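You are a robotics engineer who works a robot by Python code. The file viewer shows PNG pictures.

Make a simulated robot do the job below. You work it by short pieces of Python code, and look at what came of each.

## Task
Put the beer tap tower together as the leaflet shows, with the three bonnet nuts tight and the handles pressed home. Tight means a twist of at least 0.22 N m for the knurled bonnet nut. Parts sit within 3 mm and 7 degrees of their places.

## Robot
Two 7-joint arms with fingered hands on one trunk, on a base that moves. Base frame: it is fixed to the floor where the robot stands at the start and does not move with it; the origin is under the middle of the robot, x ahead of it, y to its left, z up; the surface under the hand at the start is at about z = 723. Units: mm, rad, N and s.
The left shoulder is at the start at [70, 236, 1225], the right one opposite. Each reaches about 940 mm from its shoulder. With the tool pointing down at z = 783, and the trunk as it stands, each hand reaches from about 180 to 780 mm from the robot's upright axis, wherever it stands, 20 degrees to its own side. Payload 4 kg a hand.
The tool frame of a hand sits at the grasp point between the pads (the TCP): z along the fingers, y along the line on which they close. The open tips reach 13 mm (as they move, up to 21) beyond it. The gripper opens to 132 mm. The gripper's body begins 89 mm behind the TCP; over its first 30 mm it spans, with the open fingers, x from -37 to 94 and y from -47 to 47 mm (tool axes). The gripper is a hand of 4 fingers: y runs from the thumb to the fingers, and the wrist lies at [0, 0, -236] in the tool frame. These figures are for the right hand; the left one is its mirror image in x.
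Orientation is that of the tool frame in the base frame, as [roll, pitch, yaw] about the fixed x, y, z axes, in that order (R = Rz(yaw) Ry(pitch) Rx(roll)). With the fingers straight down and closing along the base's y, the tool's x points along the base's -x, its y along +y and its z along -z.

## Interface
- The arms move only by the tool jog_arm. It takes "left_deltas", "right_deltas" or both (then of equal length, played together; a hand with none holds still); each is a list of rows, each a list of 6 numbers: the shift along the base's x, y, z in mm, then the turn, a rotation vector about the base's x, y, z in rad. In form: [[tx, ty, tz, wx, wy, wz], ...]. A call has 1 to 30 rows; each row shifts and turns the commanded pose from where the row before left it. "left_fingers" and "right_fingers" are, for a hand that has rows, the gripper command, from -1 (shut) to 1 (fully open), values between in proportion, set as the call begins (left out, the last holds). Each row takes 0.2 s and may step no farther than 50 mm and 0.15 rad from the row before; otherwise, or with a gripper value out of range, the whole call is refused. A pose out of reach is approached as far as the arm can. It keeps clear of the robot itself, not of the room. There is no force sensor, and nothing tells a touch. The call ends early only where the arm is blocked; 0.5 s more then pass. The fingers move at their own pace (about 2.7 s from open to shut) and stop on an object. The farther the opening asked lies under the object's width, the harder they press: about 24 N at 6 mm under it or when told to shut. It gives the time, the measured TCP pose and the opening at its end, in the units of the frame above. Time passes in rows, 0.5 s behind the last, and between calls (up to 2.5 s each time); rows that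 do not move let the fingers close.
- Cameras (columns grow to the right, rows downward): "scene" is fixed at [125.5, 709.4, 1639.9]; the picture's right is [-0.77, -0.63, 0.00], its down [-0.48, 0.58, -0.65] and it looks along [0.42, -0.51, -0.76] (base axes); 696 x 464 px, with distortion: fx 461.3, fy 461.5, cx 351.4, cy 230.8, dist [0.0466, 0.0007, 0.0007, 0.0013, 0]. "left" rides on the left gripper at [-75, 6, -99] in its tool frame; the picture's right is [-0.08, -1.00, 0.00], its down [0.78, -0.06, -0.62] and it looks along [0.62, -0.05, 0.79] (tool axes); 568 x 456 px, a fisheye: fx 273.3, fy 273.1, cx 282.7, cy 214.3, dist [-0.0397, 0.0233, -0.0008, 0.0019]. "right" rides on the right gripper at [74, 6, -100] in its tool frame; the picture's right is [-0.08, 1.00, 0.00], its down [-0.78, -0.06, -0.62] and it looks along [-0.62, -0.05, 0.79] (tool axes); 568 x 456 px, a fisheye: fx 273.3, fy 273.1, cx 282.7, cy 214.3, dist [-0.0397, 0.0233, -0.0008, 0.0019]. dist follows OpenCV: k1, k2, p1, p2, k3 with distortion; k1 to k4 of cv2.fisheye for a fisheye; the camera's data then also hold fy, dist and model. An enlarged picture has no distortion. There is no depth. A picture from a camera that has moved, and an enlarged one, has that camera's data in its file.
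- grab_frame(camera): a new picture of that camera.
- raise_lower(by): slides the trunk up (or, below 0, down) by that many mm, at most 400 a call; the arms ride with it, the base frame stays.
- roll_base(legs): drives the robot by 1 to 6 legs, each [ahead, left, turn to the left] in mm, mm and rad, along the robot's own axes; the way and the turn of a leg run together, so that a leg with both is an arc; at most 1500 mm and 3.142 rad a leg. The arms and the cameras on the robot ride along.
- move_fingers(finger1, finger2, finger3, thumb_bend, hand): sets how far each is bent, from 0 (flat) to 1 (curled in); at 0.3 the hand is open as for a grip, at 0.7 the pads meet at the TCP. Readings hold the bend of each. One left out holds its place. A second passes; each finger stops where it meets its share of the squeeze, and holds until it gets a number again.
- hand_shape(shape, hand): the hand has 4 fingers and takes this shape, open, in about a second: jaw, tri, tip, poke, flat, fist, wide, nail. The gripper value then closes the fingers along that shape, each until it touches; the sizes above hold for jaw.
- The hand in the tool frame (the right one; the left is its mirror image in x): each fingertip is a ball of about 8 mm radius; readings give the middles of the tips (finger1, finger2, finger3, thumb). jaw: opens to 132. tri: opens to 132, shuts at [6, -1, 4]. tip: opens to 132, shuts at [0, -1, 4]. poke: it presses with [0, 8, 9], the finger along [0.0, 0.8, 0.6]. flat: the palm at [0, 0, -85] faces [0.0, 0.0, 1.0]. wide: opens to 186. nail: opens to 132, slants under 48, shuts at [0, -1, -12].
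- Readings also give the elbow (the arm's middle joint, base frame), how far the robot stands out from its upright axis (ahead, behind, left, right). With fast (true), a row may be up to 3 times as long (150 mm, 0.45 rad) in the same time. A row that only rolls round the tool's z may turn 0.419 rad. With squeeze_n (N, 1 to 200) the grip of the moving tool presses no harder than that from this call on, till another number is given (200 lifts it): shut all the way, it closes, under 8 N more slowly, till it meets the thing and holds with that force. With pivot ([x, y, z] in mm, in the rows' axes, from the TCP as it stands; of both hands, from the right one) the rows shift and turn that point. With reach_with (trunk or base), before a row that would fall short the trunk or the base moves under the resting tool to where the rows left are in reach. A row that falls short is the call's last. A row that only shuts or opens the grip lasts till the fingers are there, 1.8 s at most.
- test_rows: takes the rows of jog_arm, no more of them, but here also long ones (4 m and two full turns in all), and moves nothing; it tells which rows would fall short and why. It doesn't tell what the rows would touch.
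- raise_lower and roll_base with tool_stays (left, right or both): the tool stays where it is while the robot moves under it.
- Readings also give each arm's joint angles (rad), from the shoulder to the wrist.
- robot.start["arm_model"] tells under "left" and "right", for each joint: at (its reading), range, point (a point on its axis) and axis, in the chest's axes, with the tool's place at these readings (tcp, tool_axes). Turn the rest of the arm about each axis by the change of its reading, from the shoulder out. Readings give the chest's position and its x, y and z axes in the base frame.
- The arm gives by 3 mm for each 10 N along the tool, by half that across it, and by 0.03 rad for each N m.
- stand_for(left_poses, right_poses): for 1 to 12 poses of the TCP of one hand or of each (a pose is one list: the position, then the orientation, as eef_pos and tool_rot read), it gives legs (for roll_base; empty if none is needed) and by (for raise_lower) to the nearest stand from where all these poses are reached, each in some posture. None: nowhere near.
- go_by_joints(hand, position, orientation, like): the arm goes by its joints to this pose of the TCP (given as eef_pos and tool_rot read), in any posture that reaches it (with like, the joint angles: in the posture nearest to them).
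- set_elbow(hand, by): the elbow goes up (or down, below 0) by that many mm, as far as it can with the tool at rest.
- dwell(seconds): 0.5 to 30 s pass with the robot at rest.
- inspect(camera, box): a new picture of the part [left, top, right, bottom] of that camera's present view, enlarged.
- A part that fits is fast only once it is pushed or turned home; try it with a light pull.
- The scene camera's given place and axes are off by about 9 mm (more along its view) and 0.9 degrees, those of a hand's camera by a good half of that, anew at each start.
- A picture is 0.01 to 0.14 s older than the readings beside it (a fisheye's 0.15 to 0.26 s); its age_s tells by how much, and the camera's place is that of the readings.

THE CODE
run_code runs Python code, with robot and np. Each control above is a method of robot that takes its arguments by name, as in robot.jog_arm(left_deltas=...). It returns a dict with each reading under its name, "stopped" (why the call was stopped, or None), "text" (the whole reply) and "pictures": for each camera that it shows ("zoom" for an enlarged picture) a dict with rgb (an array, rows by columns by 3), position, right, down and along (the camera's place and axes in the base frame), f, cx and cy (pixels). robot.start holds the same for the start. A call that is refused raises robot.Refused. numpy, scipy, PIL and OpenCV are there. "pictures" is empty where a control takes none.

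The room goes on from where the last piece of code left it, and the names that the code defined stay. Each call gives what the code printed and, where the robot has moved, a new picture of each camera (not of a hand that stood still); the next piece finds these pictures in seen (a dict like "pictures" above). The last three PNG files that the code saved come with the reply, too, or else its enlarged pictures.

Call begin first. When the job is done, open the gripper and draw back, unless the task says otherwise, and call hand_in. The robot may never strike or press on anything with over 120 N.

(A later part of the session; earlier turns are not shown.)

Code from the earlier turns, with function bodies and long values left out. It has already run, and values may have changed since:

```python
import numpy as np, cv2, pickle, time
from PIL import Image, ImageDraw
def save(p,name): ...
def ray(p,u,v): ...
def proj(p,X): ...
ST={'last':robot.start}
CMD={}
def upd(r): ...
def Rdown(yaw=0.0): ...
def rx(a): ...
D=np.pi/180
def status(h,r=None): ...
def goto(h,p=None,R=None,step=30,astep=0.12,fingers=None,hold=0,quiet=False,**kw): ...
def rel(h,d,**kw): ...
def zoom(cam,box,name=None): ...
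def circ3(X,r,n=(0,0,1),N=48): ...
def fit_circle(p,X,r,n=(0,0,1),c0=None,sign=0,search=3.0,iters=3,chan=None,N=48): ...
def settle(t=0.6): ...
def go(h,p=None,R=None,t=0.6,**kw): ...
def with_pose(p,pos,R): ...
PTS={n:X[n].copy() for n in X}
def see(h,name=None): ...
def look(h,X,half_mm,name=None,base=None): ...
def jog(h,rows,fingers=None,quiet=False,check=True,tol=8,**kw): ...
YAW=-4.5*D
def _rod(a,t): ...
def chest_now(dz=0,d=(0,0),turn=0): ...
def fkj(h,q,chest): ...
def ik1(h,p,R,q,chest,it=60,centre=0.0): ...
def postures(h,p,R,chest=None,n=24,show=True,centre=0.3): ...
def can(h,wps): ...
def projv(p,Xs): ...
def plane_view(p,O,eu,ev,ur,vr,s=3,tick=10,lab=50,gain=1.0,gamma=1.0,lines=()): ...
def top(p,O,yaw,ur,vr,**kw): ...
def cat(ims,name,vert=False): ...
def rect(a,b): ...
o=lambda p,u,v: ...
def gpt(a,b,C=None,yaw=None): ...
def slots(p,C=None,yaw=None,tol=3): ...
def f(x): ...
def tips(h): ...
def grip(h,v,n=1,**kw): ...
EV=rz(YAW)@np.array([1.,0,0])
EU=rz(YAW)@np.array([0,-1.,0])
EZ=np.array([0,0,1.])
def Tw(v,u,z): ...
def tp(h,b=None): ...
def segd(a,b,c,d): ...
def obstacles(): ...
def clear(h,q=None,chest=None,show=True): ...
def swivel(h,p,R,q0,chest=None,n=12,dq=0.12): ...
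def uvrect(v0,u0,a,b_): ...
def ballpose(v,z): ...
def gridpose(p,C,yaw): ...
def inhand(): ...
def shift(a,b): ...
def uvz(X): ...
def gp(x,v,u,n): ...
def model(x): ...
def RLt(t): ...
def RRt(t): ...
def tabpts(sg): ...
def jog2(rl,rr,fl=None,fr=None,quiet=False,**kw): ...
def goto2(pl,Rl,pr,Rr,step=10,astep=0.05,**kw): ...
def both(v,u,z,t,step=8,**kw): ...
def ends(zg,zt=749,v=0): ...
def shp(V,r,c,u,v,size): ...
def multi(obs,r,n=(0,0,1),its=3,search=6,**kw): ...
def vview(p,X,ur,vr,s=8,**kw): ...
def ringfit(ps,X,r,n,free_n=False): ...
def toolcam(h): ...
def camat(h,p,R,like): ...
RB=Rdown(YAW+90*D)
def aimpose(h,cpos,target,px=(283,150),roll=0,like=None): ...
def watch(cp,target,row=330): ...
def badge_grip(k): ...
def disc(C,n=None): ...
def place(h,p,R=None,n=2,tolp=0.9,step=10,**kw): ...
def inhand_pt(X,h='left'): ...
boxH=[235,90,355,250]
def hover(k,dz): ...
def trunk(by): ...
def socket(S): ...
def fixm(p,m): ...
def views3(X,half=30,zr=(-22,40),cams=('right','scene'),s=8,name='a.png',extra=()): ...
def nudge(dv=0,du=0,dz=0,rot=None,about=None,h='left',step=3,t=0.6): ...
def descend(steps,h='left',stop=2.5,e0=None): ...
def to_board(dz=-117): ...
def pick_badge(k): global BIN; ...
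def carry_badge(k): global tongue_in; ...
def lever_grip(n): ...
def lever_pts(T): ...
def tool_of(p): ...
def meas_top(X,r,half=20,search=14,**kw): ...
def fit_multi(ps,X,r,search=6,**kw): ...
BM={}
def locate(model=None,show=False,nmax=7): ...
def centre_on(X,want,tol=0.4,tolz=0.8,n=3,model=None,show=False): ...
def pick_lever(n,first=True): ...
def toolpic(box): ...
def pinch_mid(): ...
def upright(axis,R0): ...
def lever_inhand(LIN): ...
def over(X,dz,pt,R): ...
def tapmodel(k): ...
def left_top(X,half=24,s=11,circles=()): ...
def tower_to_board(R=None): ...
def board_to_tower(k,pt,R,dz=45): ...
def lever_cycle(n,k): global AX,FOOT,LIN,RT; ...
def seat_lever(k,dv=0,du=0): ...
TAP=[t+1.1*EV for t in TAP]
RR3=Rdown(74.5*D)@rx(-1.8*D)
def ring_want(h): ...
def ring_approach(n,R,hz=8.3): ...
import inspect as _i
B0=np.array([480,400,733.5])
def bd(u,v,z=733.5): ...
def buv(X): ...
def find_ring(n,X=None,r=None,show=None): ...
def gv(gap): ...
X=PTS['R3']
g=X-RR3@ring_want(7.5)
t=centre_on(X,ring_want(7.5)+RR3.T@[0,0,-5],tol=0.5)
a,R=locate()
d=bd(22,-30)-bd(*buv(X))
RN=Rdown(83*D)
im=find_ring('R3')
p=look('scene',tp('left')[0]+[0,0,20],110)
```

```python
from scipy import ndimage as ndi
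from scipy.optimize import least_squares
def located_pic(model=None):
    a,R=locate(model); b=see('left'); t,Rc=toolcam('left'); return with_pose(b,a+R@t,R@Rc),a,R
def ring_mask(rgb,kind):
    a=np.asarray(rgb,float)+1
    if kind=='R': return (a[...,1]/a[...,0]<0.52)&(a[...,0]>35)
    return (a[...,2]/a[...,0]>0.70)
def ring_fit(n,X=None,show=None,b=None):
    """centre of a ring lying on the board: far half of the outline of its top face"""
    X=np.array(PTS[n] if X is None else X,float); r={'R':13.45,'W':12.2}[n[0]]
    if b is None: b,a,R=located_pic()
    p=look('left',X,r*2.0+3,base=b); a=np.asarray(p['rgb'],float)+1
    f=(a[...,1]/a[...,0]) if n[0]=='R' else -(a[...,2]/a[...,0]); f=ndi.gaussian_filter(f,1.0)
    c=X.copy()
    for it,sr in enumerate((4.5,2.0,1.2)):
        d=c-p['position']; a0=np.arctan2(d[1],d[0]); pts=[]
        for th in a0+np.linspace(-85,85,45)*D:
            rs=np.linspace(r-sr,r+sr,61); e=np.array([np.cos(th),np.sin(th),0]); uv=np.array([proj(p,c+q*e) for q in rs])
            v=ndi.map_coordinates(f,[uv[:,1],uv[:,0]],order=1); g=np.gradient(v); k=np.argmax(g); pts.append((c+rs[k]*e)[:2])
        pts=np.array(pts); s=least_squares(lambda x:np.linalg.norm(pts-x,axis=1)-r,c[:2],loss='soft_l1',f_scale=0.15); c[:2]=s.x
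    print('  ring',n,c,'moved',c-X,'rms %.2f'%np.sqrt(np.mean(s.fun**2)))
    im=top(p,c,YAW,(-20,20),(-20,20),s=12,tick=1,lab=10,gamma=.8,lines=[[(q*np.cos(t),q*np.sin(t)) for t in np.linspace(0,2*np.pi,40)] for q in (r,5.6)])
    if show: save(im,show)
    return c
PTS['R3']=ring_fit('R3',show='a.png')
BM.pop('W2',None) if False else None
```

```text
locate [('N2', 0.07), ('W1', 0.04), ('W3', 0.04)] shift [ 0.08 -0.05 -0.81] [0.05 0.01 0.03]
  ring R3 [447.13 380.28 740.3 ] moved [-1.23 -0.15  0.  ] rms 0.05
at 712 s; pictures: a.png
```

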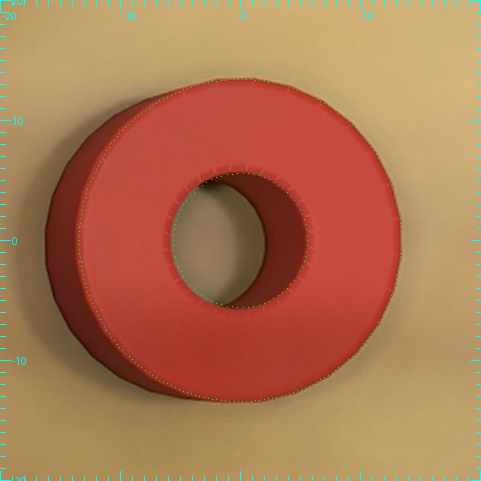

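```python
X=PTS['R3']
place('left',X-RN@np.array([0,-1,8.0]),RN,n=0,step=12)
def centre_ring(n,want,tol=0.5,nmax=3):
    for i in range(nmax):
        b,a,R=located_pic(); c=ring_fit(n,b=b); PTS[n]=c; t=R.T@(c-a); e=t-want; print('  in tool',t)
        if np.abs(e).max()>6: raise RuntimeError('far off')
        if (np.abs(e[:2]).max()<tol and abs(e[2])<1.2) or i==nmax-1: break
        rel('left',0.85*(R@e),quiet=True); settle(0.5)
    return t
t=centre_ring('R3',np.array([0,-1,8.0]))
rel('left',[0,0,-(t[2]+4)],step=3,quiet=True); settle(0.5)
t=centre_ring('R3',np.array([0,-1,-4.0]),nmax=2)
tips('left'); boxN=[225,120,365,260]; save(zoom('left',boxN),'a.png')
```

```text
left placed [446.19 381.06 746.76] err [ 0.05  0.67 -1.54] rot [-0.13  0.28 -0.21] cmd off [ 1.5   0.03 -0.06]
  locate [('N2', 0.05), ('W1', 0.02), ('N3', 0.04), ('W3', 0.04)] shift [ 0.4   0.07 -0.18] [ 0.03  0.   -0.  ]
  ring R3 [446.85 380.46 740.3 ] moved [-0.28  0.18  0.  ] rms 0.03
  in tool [ 0.74 -0.42  6.19]
  locate [('W1', 0.02), ('N3', 0.05), ('W3', 0.08)] shift [ 0.29 -0.46 -0.96] [0.03 0.02 0.  ]
  ring R3 [446.99 380.41 740.3 ] moved [ 0.14 -0.05  0.  ] rms 0.06
  in tool [-0.11 -0.51  8.1 ]
  locate [('N2', 0.07), ('W1', 0.03), ('N3', 0.05), ('W3', 0.09)] shift [ 0.2  -0.69 -0.28] [ 0.05  0.02 -0.04]
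  ring R3 [447.11 381.08 740.3 ] moved [0.11 0.67 0.  ] rms 0.04
  in tool [-0.74 -0.25 -4.58]
  locate [('N2', 0.06), ('W1', 0.03), ('N3', 0.04), ('W3', 0.08)] shift [ 0.16 -0.29 -0.62] [ 0.06  0.02 -0.  ]
  ring R3 [447.09 380.4  740.3 ] moved [-0.02 -0.68  0.  ] rms 0.05
  in tool [ 0.15 -1.41 -4.22]
nail gap 36.3 bend [0.02, 0.64, 0.03, 0.46] [[-23.0, 101.2, -10.1], [-0.4, 26.0, -10.9], [22.9, 100.0, -9.1], [-0.1, -28.1, -12.0]]
at 717 s; pictures: scene, left, a.png
```

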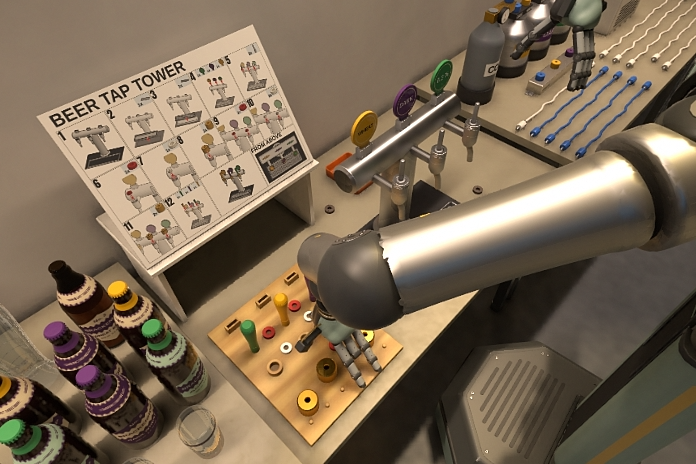

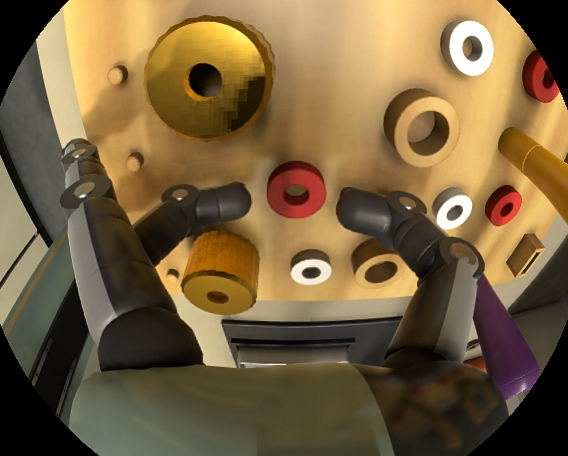

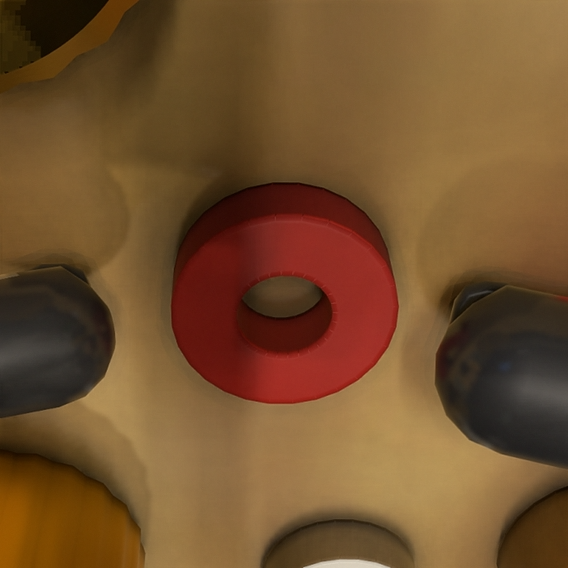

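```python
def ring_in_tool(n):
    b,a,R=located_pic(); c=ring_fit(n,b=b); t=R.T@(c-a); print('  in tool',t,'z %.1f cmd %.1f'%(a[2],CMD['left'][0][2])); return t
for s_ in (2.5,1.2,1.2,1.0):
    rel('left',[0,0,-s_],step=2.5,quiet=True); settle(0.5); t=ring_in_tool('R3'); tips('left')
save(zoom('left',boxN),'a.png')
```

```text
locate [('W1', 0.02), ('N3', 0.04), ('W3', 0.07)] shift [ 0.76 -0.36 -0.3 ] [ 0.03  0.   -0.  ]
  ring R3 [446.48 380.74 740.3 ] moved [-0.6   0.34  0.  ] rms 0.05
  in tool [-0.32 -0.79 -6.18] z 734.1 cmd 735.7
nail gap 36.3 bend [0.02, 0.64, 0.03, 0.46] [[-23.0, 101.2, -10.1], [-0.4, 26.0, -10.9], [22.9, 100.0, -9.1], [-0.1, -28.1, -12.0]]
  locate [('N2', 0.06), ('W1', 0.04), ('N3', 0.05), ('W3', 0.08)] shift [0.08 0.01 0.  ] [ 0.05  0.02 -0.02]
  ring R3 [447.22 380.61 740.3 ] moved [0.13 0.21 0.  ] rms 0.04
  in tool [-0.88 -1.33 -7.03] z 733.3 cmd 734.5
nail gap 36.3 bend [0.02, 0.64, 0.03, 0.46] [[-23.0, 101.2, -10.1], [-0.4, 26.0, -10.9], [22.9, 100.0, -9.1], [-0.1, -28.1, -12.0]]
  locate [('N2', 0.02), ('N3', 0.05), ('W3', 0.05)] shift [ 0.23  0.24 -0.25] [0.03 0.01 0.  ]
  ring R3 [447.01 380.24 740.3 ] moved [-0.08 -0.15  0.  ] rms 0.03
  in tool [-0.31 -0.94 -8.7 ] z 731.6 cmd 733.3
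nail gap 36.3 bend [0.02, 0.64, 0.03, 0.46] [[-23.0, 101.2, -10.1], [-0.4, 26.0, -10.9], [22.9, 100.0, -9.1], [-0.1, -28.1, -12.0]]
  locate [('N2', 0.02), ('N3', 0.06), ('W3', 0.07)] shift [ 0.25  0.24 -0.28] [0.03 0.02 0.01]
  ring R3 [447.  380.2 740.3] moved [-0.09 -0.2   0.  ] rms 0.03
  in tool [-0.2  -0.89 -8.64] z 731.7 cmd 732.3
nail gap 36.3 bend [0.02, 0.64, 0.03, 0.46] [[-23.0, 101.2, -10.1], [-0.4, 26.0, -10.9], [22.9, 100.0, -9.1], [-0.1, -28.1, -12.0]]
at 721 s; pictures: scene, left, a.png
```

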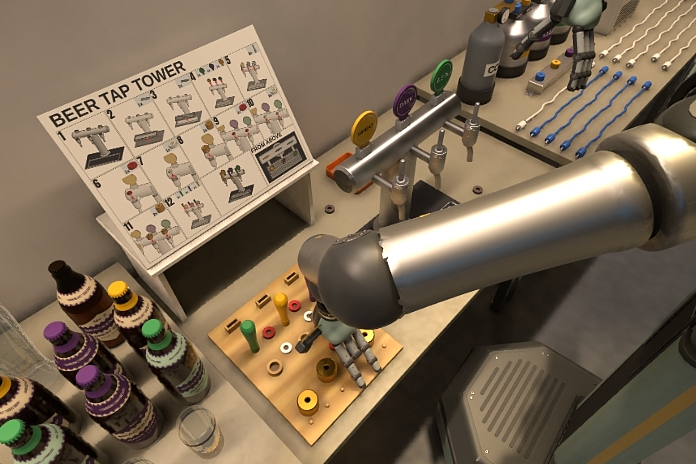

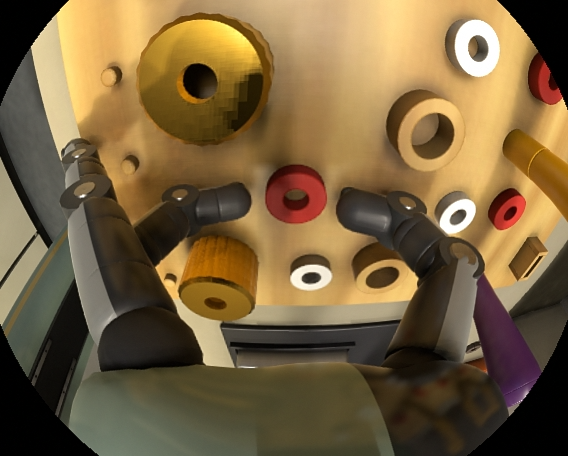

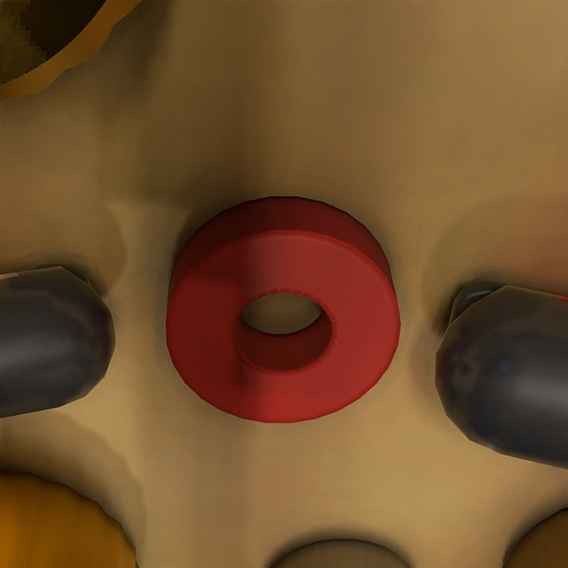

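```python
rel('left',[0,0,-0.6],quiet=True)
grip('left',-1,n=2,squeeze_n=5); tips('left'); z0=zoom('left',boxN)
rel('left',[0,0,8],step=8,quiet=True); settle(0.5); tips('left'); z1=zoom('left',boxN)
settle(3); tips('left'); z2=zoom('left',boxN); cat([z0,z1,z2],'a.png')
```

```text
nail gap 19.8 bend [0.1, 0.71, 0.1, 0.51] [[-23.7, 92.9, -3.8], [-0.1, 16.0, -10.7], [23.1, 94.1, -5.2], [0.0, -21.7, -13.3]]
nail gap 18.3 bend [0.15, 0.71, 0.16, 0.51] [[-23.6, 88.2, -0.9], [-0.1, 16.0, -10.7], [23.2, 86.4, 0.5], [-0.3, -21.7, -11.7]]
nail gap 18.3 bend [0.15, 0.71, 0.16, 0.51] [[-23.6, 88.2, -0.9], [-0.1, 16.0, -10.7], [23.2, 85.3, 0.3], [-0.3, -21.7, -11.7]]
at 728 s; pictures: scene, left, a.png
```

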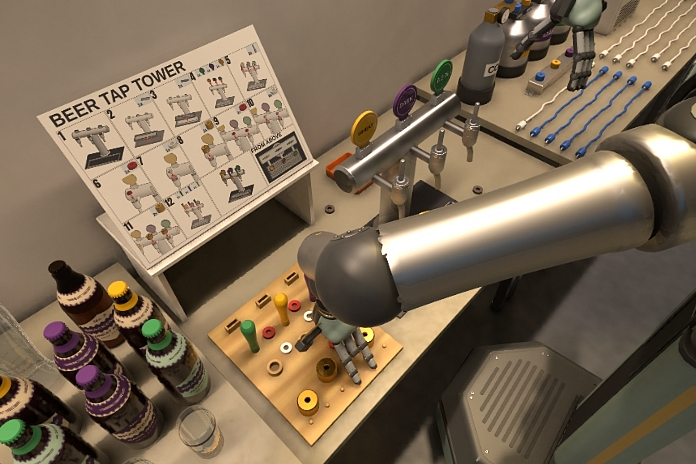

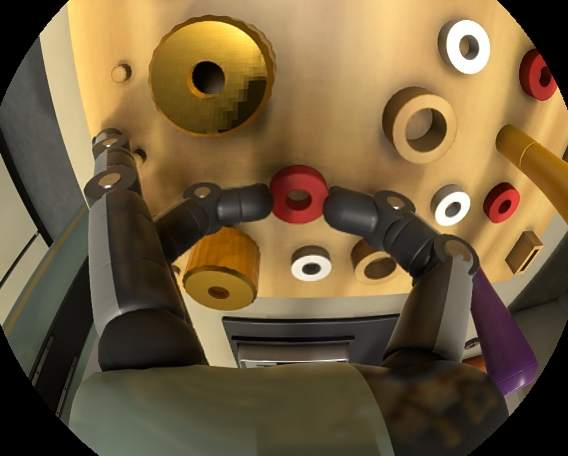

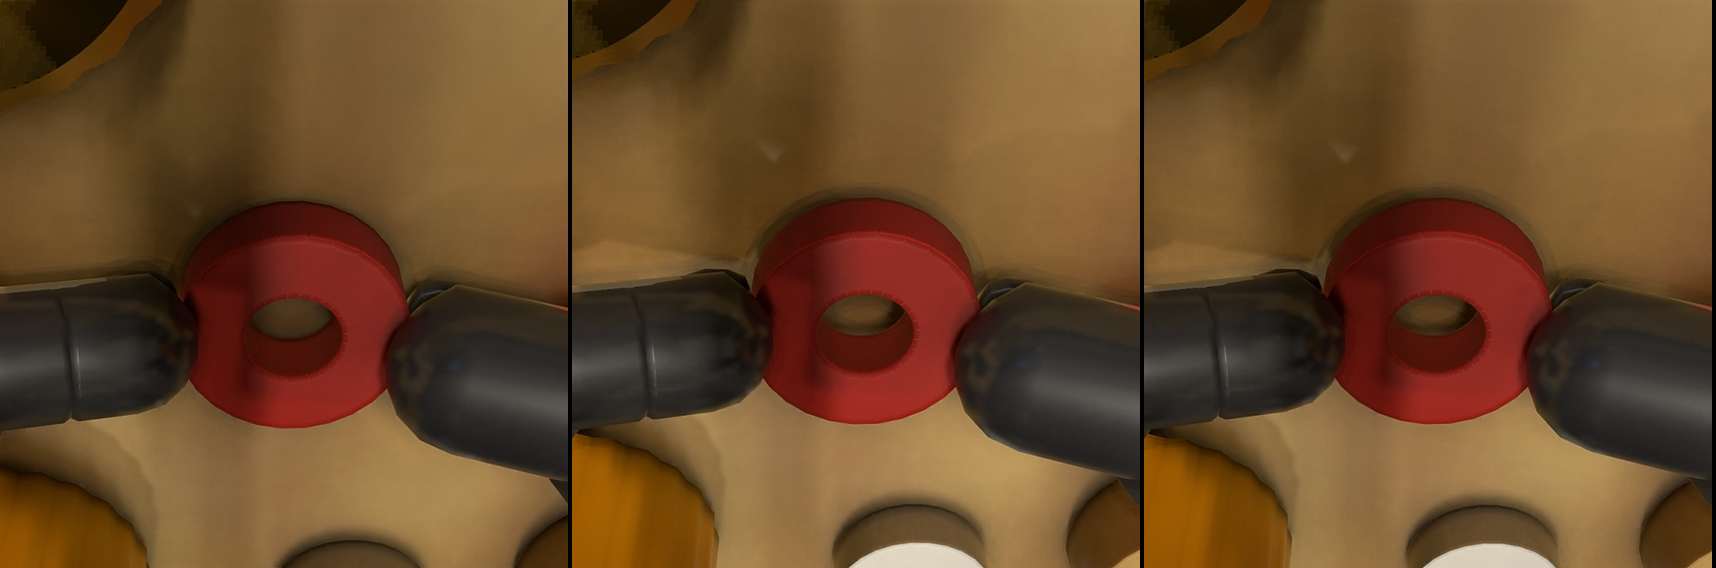

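```python
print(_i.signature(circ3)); 
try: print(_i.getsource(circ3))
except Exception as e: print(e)
rel('left',[0,0,8],step=8,quiet=True)
jog('left',[[0,0,6,0,0,0],[0,0,-6,0,0,0],[6,0,0,0,0,0],[-6,0,0,0,0,0]]*2,quiet=True)
settle(8); tips('left'); z3=zoom('left',boxN); cat([z2,z3],'a.png')
print(np.abs(np.asarray(z2['rgb'],float)-z3['rgb']).mean())
```

```text
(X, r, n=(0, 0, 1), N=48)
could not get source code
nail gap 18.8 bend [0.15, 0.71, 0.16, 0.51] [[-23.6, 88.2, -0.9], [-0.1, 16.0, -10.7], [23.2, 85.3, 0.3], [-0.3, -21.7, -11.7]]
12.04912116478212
at 739 s; pictures: scene, left, a.png
```

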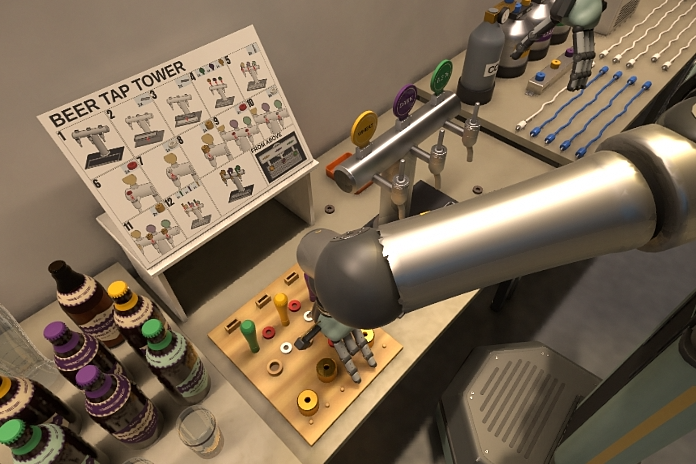

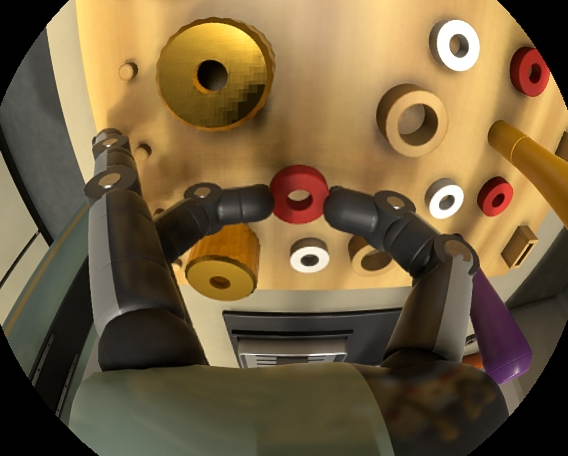

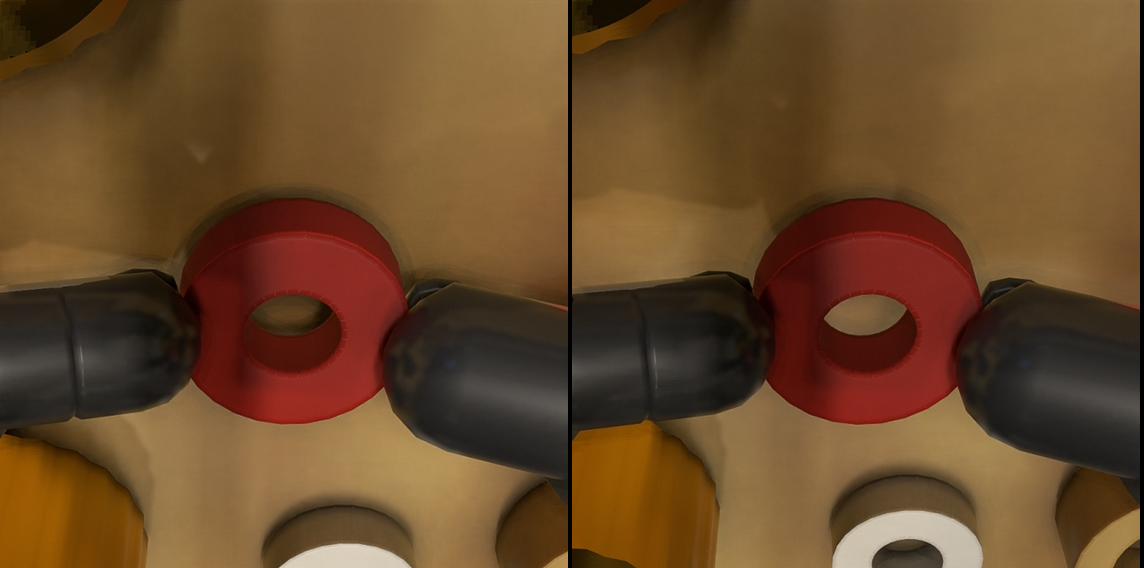

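```python
RING={'R':dict(ro=13.45,ri=5.55,h=6.8,ch=0.3),'W':dict(ro=12.2,ri=5.55,h=6.8,ch=0.3)}
def frame_of(n):
    n=np.array(n,float); n/=np.linalg.norm(n); ex=np.array([1.,0,0]); ex=ex-n*(ex@n); ex/=np.linalg.norm(ex); return ex,np.cross(n,ex),n
def hand_ring(kind,c0=(0,-2,-8.5),show='a.png',p=None,free_h=False):
    """top centre and (downward) axis of the held ring, in the tool frame"""
    g=RING[kind]; p=p or toolpic([255,150,343,238]); a=np.asarray(p['rgb'],float)+1
    f=(a[...,1]/a[...,0]) if kind=='R' else -(a[...,2]/a[...,0]); f=ndi.gaussian_filter(f,1.2)
    # (radius, depth along the axis, angles, sign of the step going outward)
    arcs=lambda h:[(g['ro'],g['ch'],np.linspace(-48,48,21),1),(g['ro'],h-g['ch'],180+np.linspace(-50,50,21),1),(g['ri'],g['ch'],180+np.linspace(-50,50,13),-1),(g['ri'],h-g['ch'],np.linspace(-45,45,13),-1)]
    x=np.r_[c0,0,0,g['h']]
    def pt(x,r,d,th):
        ex,ey,n=frame_of([x[3],x[4],1]); return x[:3]+r*(np.cos(th)*ex+np.sin(th)*ey)+d*n
    for sr in (2.2,1.2,0.7,0.5):
        ob=[]
        for k,(r,d,ths,sg) in enumerate(arcs(x[5])):
            for th in ths*D:
                rs=np.linspace(r-sr,r+sr,41); uv=np.array([proj(p,pt(x,q,d,th)) for q in rs]); v=ndi.map_coordinates(f,[uv[:,1],uv[:,0]],order=1,mode='nearest')
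                gr=sg*np.gradient(v); j=np.argmax(gr); ob.append((k,uv[j],ray(p,*uv[j])))
        def res(x):
            ex,ey,n=frame_of([x[3],x[4],1]); A=arcs(x[5]); out=[]
            for k,uv,(o,dv) in ob:
                c=x[:3]+A[k][1]*n; P=o+dv*((c-o)@n)/(dv@n); out.append(np.linalg.norm(P-c)-A[k][0])
            return np.r_[out,(x[5]-g['h'])*(0.01 if free_h else 30),(x[2]-c0[2])*0.15]
        s=least_squares(res,x,loss='soft_l1',f_scale=0.08); x=s.x
    ex,ey,n=frame_of([x[3],x[4],1]); print('  held ring top',x[:3],'axis tilt deg',x[3:5]/D,'h %.2f'%x[5],'rms %.3f'%np.sqrt(np.mean(s.fun[:-2]**2)))
    if show:
        im=Image.fromarray(np.asarray(p['rgb']).astype(np.uint8)); dr=ImageDraw.Draw(im)
        for r,d,ths,sg in arcs(x[5]):
            for th in np.arange(0,360,6)*D: u,v=proj(p,pt(x,r,d,th)); dr.ellipse([u-1,v-1,u+1,v+1],fill=(0,255,0))
        for k,uv,_ in ob: dr.ellipse([uv[0]-1.5,uv[1]-1.5,uv[0]+1.5,uv[1]+1.5],fill=(0,200,255))
        im.save(show)
    return x[:3],n
c,n=hand_ring('R'); hand_ring('R',free_h=True,show=None)
```

```text
held ring top [ -3.94  -1.89 -13.43] axis tilt deg [-3.79  0.04] h 6.80 rms 0.232
  held ring top [-0.96 -2.51 -9.2 ] axis tilt deg [0.29 0.79] h 8.28 rms 0.064
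at 739 s; pictures: a.png
```

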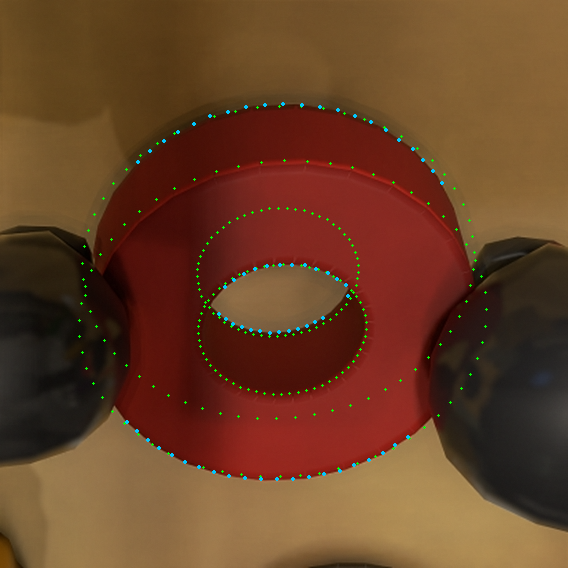

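```python
RING['R']['h']=8.25
c,n=hand_ring('R',c0=(-0.8,-2.4,-9.0),show='b.png')
bot=c+n*8.25
Rr=upright(n,RB)
rel('left',[0,0,30],step=10,quiet=True); goto('left',CMD['left'][0]+[0,0,170],step=25,quiet=True)
board_to_tower(0,bot,Rr,dz=47+14); status('left'); tips('left')
c,n=hand_ring('R',c0=c,show='b.png')
views3(TAP[0]+[0,0,47],half=26,zr=(-24,30),extra=[])
```

```text
held ring top [-1.02 -2.5  -9.27] axis tilt deg [0.23 0.78] h 8.25 rms 0.065
  clear left [(72, 'hand', 'badge0'), (83, 'hand', 'tap0'), (101, 'cam', 'badge0')] elbow [ 331.  395. 1510.]
left t 747.4 pos [ 457.4  153.7 1100.1] err [-1.85 -1.52  0.96] roterr(deg) [-0.14  0.36  0.08] gap 18.9 q [ 2.19  0.57 -2.12  2.1  -1.15  0.34 -0.19] stop None
nail gap 18.9 bend [0.15, 0.71, 0.16, 0.51] [[-23.6, 88.2, -0.9], [-0.9, 15.3, -10.8], [23.2, 85.3, 0.3], [-0.3, -21.7, -11.7]]
  held ring top [-1.36 -3.34 -8.92] axis tilt deg [-3.82  7.19] h 8.25 rms 0.045
right right = v 0.99 u 0.14 elev 11
scene right = v -0.81 u 0.58 elev 41
at 747 s; pictures: scene, left, b.png, a.png
```

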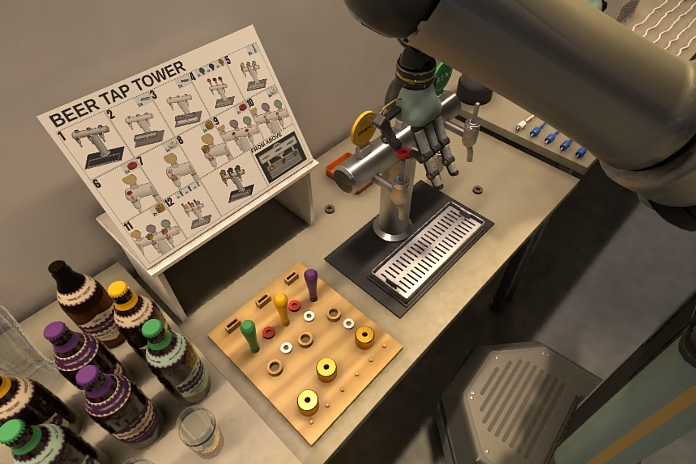

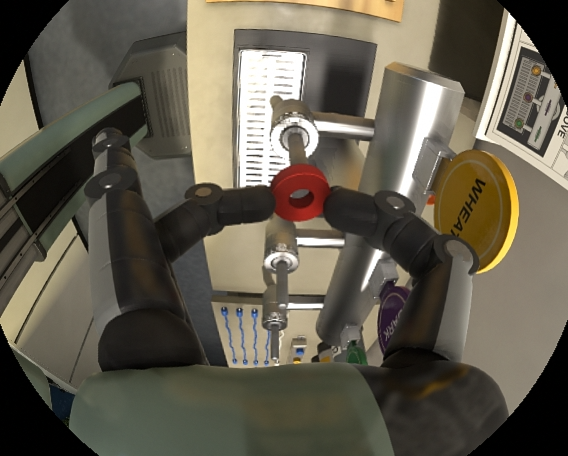

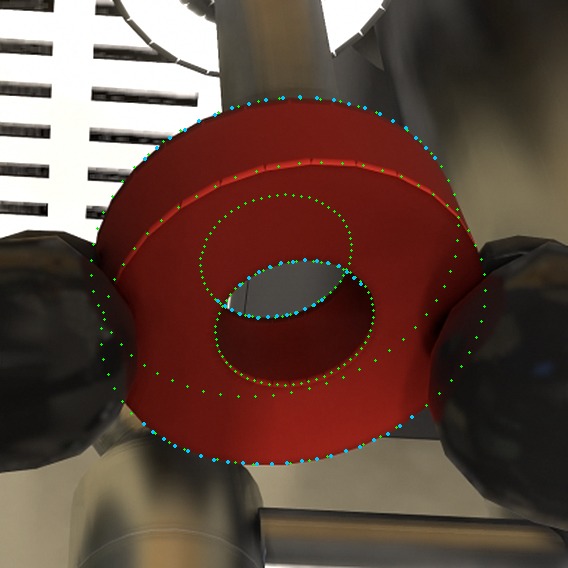

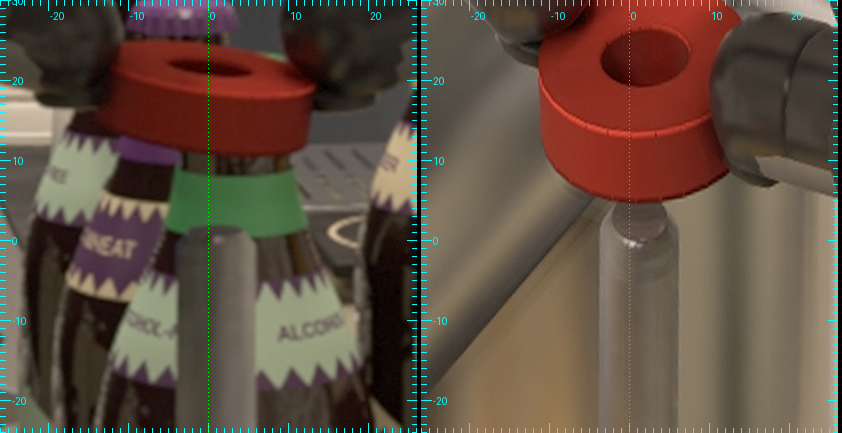

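```python
bot=c+n*8.25
p,R=CMD['left']; R2=upright(n,R); P=p+R@bot+1.7*EV+0.8*EU-7.5*EZ
goto('left',P-R2@bot,R2,step=4,astep=0.035,quiet=True); settle(0.5); status('left')
c,n=hand_ring('R',c0=c,show='b.png'); print('axis in base',(tp('left')[1]@n)/D)
views3(TAP[0]+[0,0,47],half=22,zr=(-16,24),s=12)
```

```text
left t 749.2 pos [ 460.1  155.1 1091.3] err [-0.87  0.87 -0.23] roterr(deg) [-0.1   0.19 -0.03] gap 17.6 q [ 2.17  0.67 -2.12  2.2  -1.09  0.18 -0.17] stop None
  held ring top [-1.35 -2.34 -8.43] axis tilt deg [-4.42  5.13] h 8.25 rms 0.073
axis in base [  1.92   0.42 -57.26]
right right = v 0.99 u 0.14 elev 11
scene right = v -0.81 u 0.58 elev 41
at 749 s; pictures: scene, left, b.png, a.png
```

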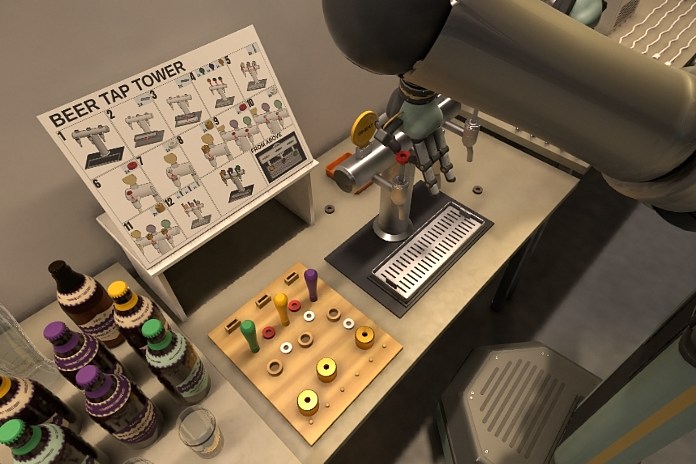

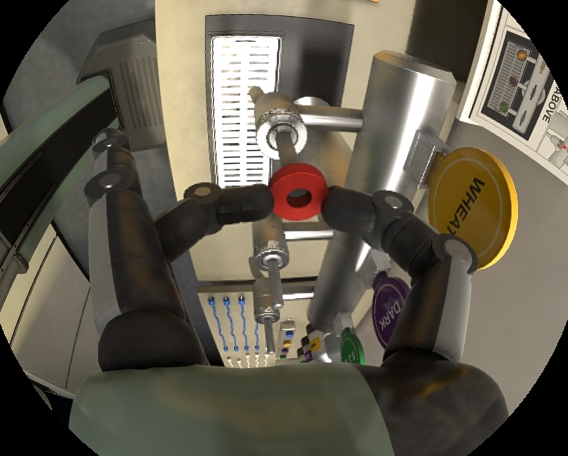

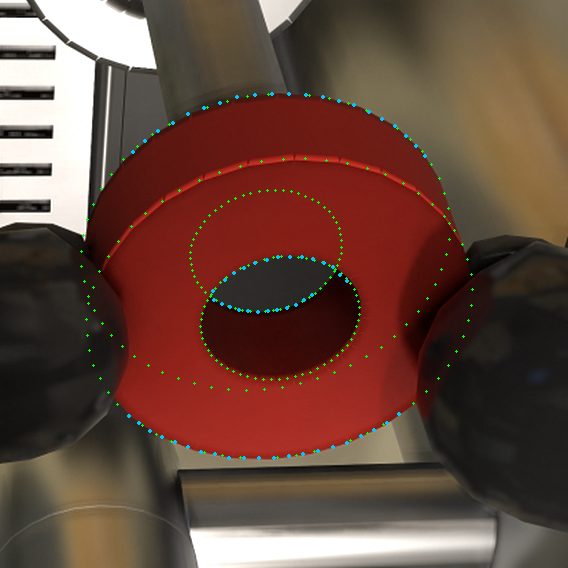

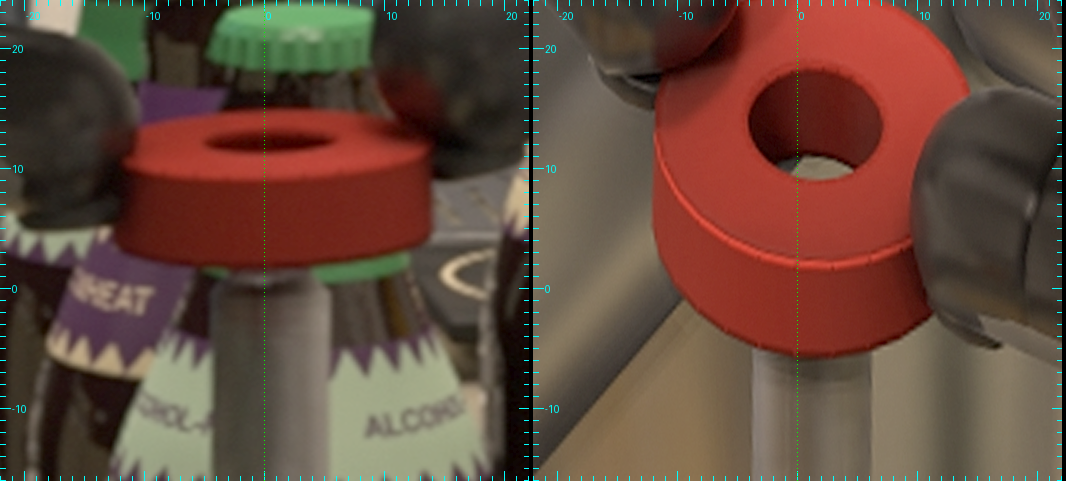

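```python
descend([4,4,5]); tips('left')
views3(TAP[0]+[0,0,40],half=22,zr=(-20,20),s=12)
```

```text
z 1087.4 lag 0.3 xy err [-0.65  0.29] gap 17.6
  z 1083.6 lag 0.6 xy err [-0.79 -0.02] gap 17.6
  z 1078.8 lag 0.7 xy err [-1.52  1.06] gap 17.6
nail gap 17.6 bend [0.15, 0.71, 0.16, 0.52] [[-23.6, 88.2, -0.9], [0.8, 15.4, -11.3], [23.2, 85.3, 0.3], [0.4, -21.7, -12.4]]
right right = v 0.99 u 0.14 elev 12
scene right = v -0.81 u 0.58 elev 41
at 753 s; pictures: scene, left, a.png
```

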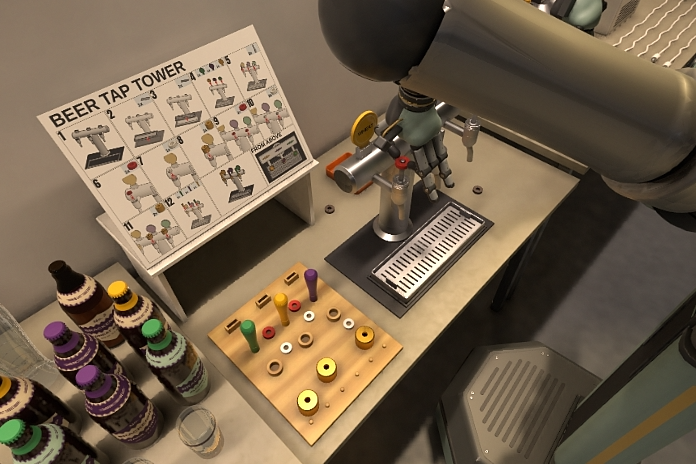

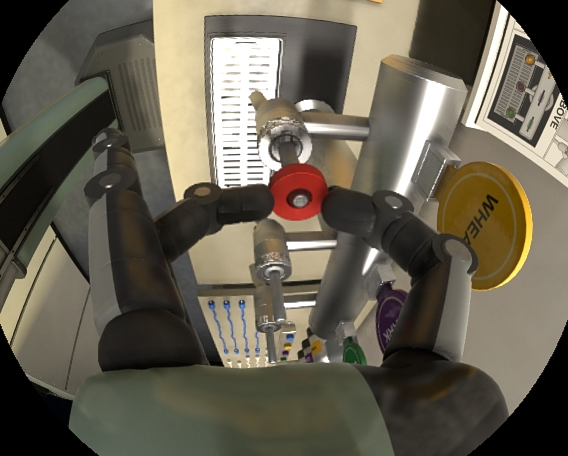

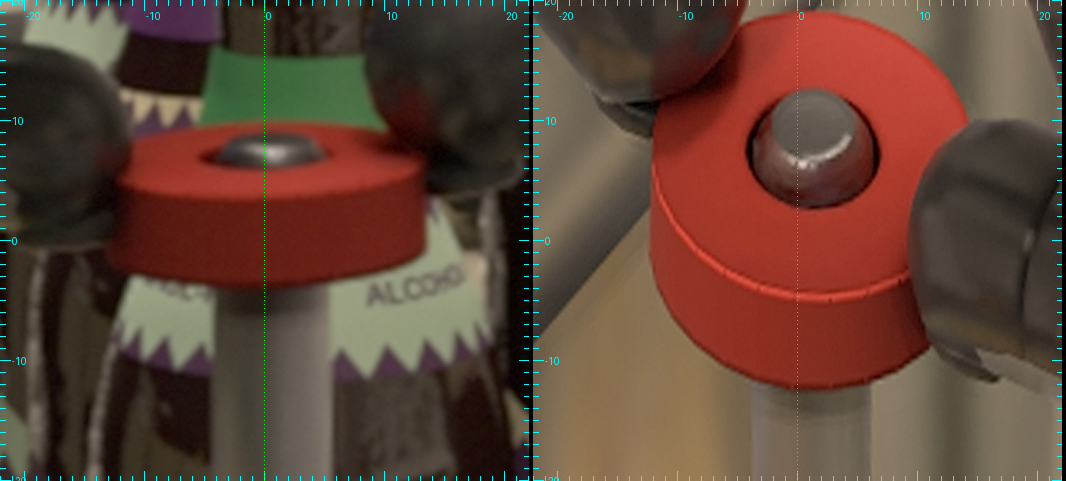

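```python
descend([10,10,10,5]); tips('left'); clear('left')
views3(TAP[0]+[0,0,0],half=26,zr=(-20,26),s=10)
```

```text
z 1067.8 lag -1.0 xy err [-1.17  1.21] gap 18.0
  z 1058.7 lag -0.0 xy err [0.06 1.64] gap 18.0
  z 1049.0 lag 0.2 xy err [0.43 0.44] gap 18.0
  z 1044.0 lag 0.2 xy err [0.01 1.61] gap 18.1
nail gap 18.1 bend [0.15, 0.71, 0.16, 0.51] [[-23.6, 88.2, -0.9], [-0.1, 16.2, -11.0], [23.2, 85.3, 0.3], [-0.1, -21.9, -11.8]]
  clear left [(29, 'hand', 'tap0'), (46, 'hand', 'badge0'), (62, 'cam', 'tap0')] elbow [ 335.  420. 1473.]
right right = v 0.99 u 0.14 elev 16
scene right = v -0.81 u 0.58 elev 43
at 759 s; pictures: scene, left, a.png
```

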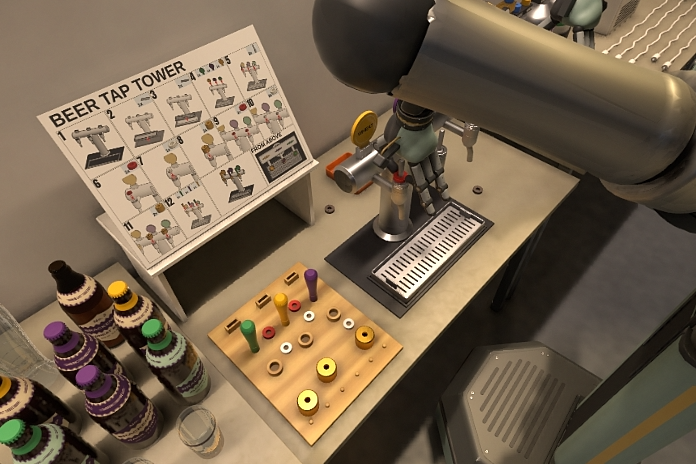

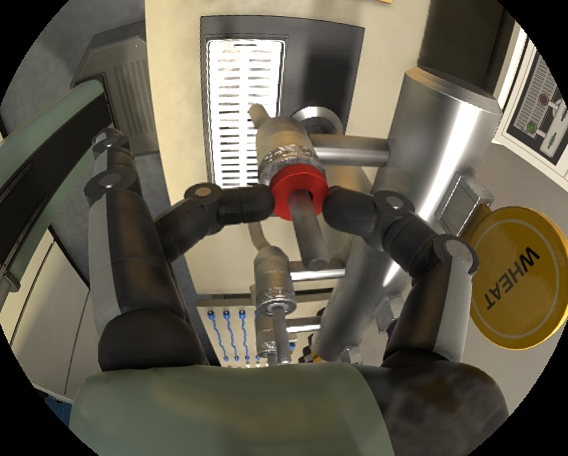

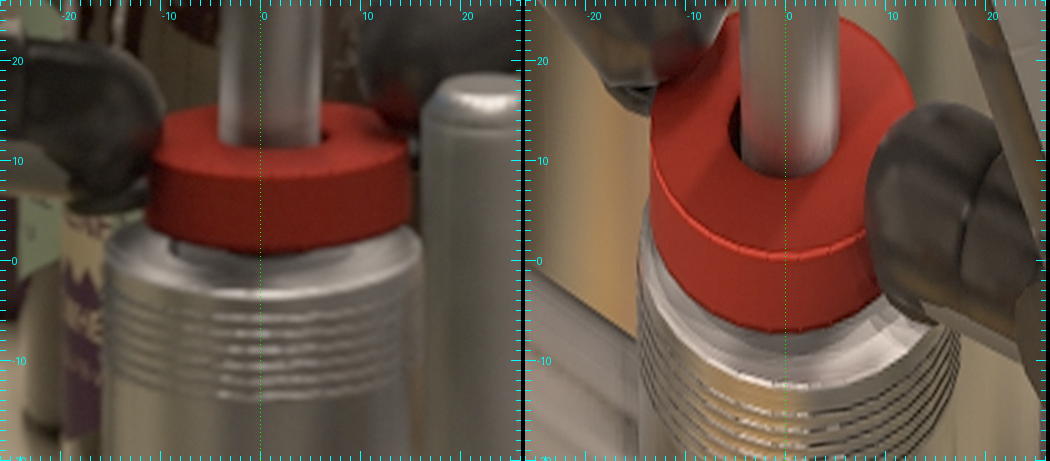

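```python
nudge(-1.3,0.8,-2.3)
grip('left',-0.42,n=3,squeeze_n=12); tips('left')
rel('left',[0,0,70],step=14,quiet=True); settle(0.5)
views3(TAP[0]+[0,0,0],half=26,zr=(-20,56),s=8)
```

```text
left t 761.0 pos [ 459.6  154.5 1041.1] err [-0.01  0.97 -0.13] roterr(deg) [-0.09  0.31 -0.03] gap 17.3 q [ 2.07  0.64 -2.17  2.19 -1.03  0.06 -0.18] stop None
nail gap 37.4 bend [0.02, 0.63, 0.02, 0.45] [[-23.8, 101.4, -12.1], [0.2, 26.9, -9.9], [23.1, 100.5, -11.6], [0.3, -28.6, -12.4]]
right right = v 0.99 u 0.14 elev 16
scene right = v -0.81 u 0.58 elev 43
at 765 s; pictures: scene, left, a.png
```

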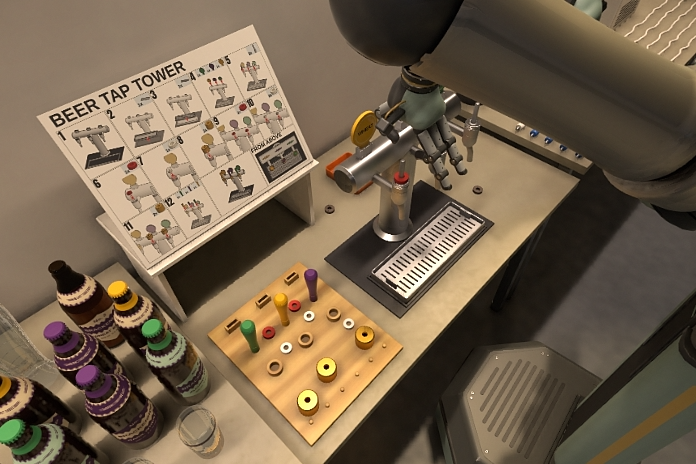

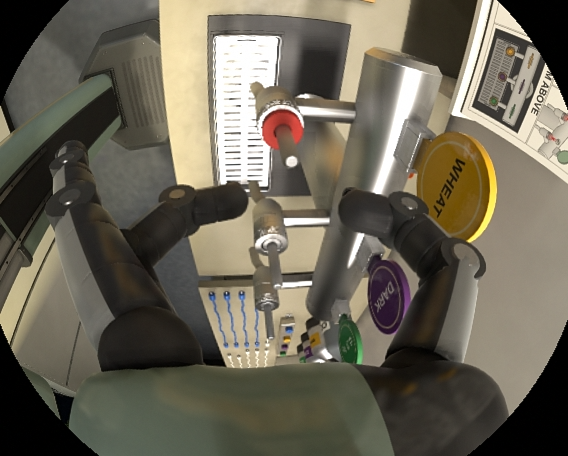

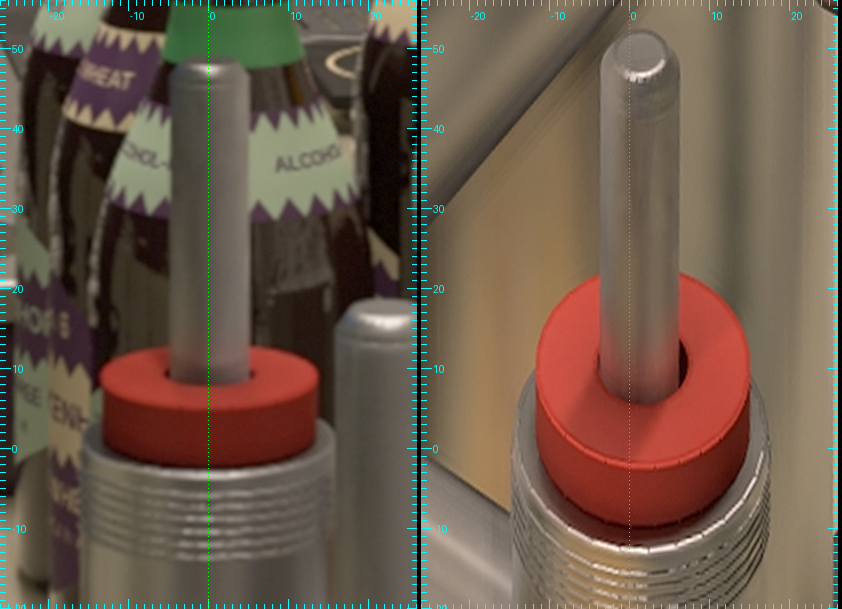

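```python
RT=Rdown(85.5*D)@rx(-8*D)
tower_to_board(RT)
upd(robot.hand_shape(shape='tip',hand='left')); settle(0.5)
upd(robot.move_fingers(finger1=0,finger2=0,finger3=0,thumb_bend=0.33,hand='left')); settle(0.6); tips('left')
print([k for k in ST['last'].keys() if 'left' in k])
TH=np.array([0,-73,5.0])
go('left',PTS['W2']+[0,0,60]-RT@TH,RT)
b,a,R=located_pic(); ring_fit('W2',b=b,show='a.png')
```

```text
left t 769.4 pos [479.5 400.1 978.7] err [-0.5  0.1 -1.3] roterr(deg) [0.18 0.16 0.19] gap 37.4 q [ 1.96  0.95 -2.32  1.7  -1.23  0.24 -0.96] stop None
fingers gap 161.0 bend [0.01, 0.01, 0.02, 0.32] [[-23.0, 103.3, -12.8], [-0.1, 103.3, -12.6], [23.1, 100.5, -11.6], [-0.2, -70.6, 3.2]]
['left_eef_pos', 'left_tool_rot', 'left_finger_gap', 'left_shape', 'left_bend', 'left_fingertips', 'left_joint angles', 'left_elbow', 'trunk travel left (down, up)']
left t 775.0 pos [455.8 371.4 813.9] err [-1.7  -0.6  -1.66] roterr(deg) [0.19 0.21 0.25] gap 163.5 q [ 1.51  0.87 -2.21  1.56 -0.99  0.05 -0.95] stop None
  locate [('N2', 0.05), ('W1', 0.15), ('N3', 0.05), ('W2', 1.02), ('W3', 0.08)] shift [-0.64  0.19 -0.25] [-0.   -0.05 -0.03]
  ring W2 [526.09 370.07 740.45] moved [-2.78  3.69  0.  ] rms 0.73
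at 775 s; pictures: scene, left, a.png
```

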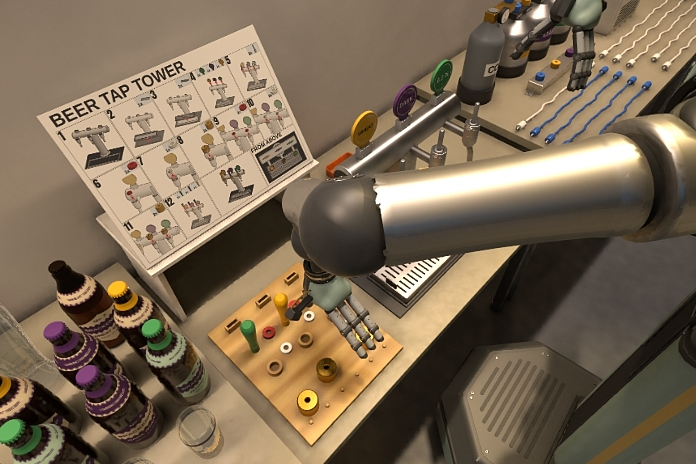

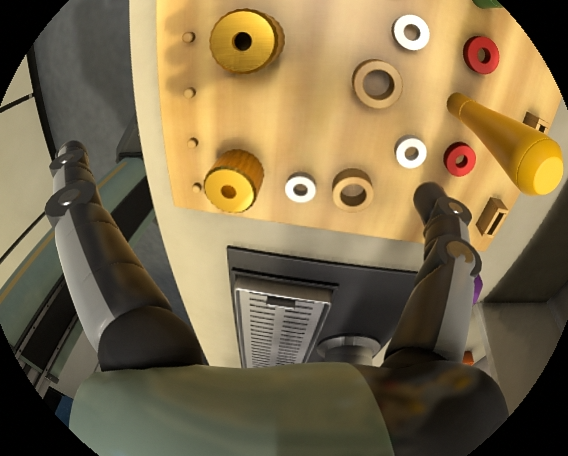

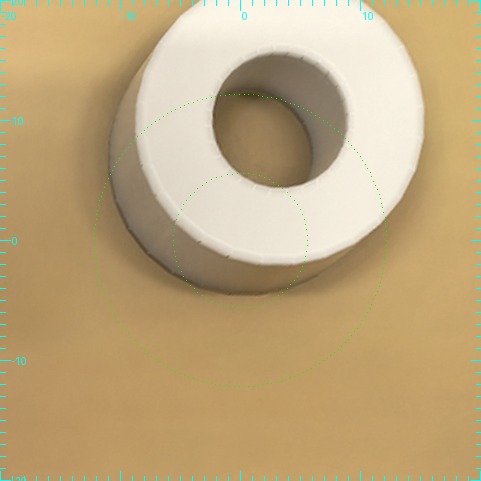

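```python
BM.pop('W2',None)
PTS['W2']=ring_fit('W2',X=[535.9,366.1,740.45],show='a.png')
def thumb_tip(n=1): return np.array(ST['last']['left_fingertips'][3] if not isinstance(ST['last']['left_fingertips'],dict) else ST['last']['left_fingertips']['thumb'],float)
print(ST['last']['left_fingertips'])
TH=np.array([0,-71,3.8])
place('left',PTS['W2']+[0,0,16]-RT@TH,RT,n=0,step=12)
b,a,R=located_pic(); print('ring in tool',R.T@(PTS['W2']-a), 'tip',ST['last']['left_fingertips'])
p=look('left',PTS['W2']+[0,0,8],30,base=b)
im=Image.fromarray(np.asarray(p['rgb']).astype(np.uint8)); dr=ImageDraw.Draw(im)
X=a+R@TH; u,v=proj(p,X); rr=p['f']*9/np.linalg.norm(X-p['position']); dr.ellipse([u-rr,v-rr,u+rr,v+rr],outline=(0,255,0))
u,v=proj(p,PTS['W2']); dr.ellipse([u-2,v-2,u+2,v+2],fill=(255,0,0)); im.save('b.png')
```

```text
locate [('N2', 0.06), ('W1', 0.04), ('N3', 0.04), ('W3', 0.0)] shift [-0.47  0.18 -0.37] [ 0.01  0.03 -0.01]
  ring W2 [535.78 366.07 740.45] moved [-0.12 -0.03  0.  ] rms 0.08
[[-23.0, 103.3, -12.8], [-0.1, 103.3, -12.6], [22.9, 104.0, -13.2], [-0.4, -73.6, 1.8]]
left placed [466.04 372.94 771.3 ] err [-0.17  1.4   1.2 ] rot [0.15 0.2  0.3 ] cmd off [ 1.05 -0.09  1.31]
  locate [('W1', 0.02), ('N3', 0.03), ('W3', 0.03)] shift [-0.65 -0.82 -0.53] [-0.01  0.04 -0.  ]
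ring in tool [  0.88 -74.3   19.9 ] tip [[-23.0, 103.3, -12.8], [-0.1, 103.3, -12.6], [22.9, 104.0, -13.2], [-0.2, -73.4, 2.5]]
at 777 s; pictures: scene, left, a.png, b.png
```

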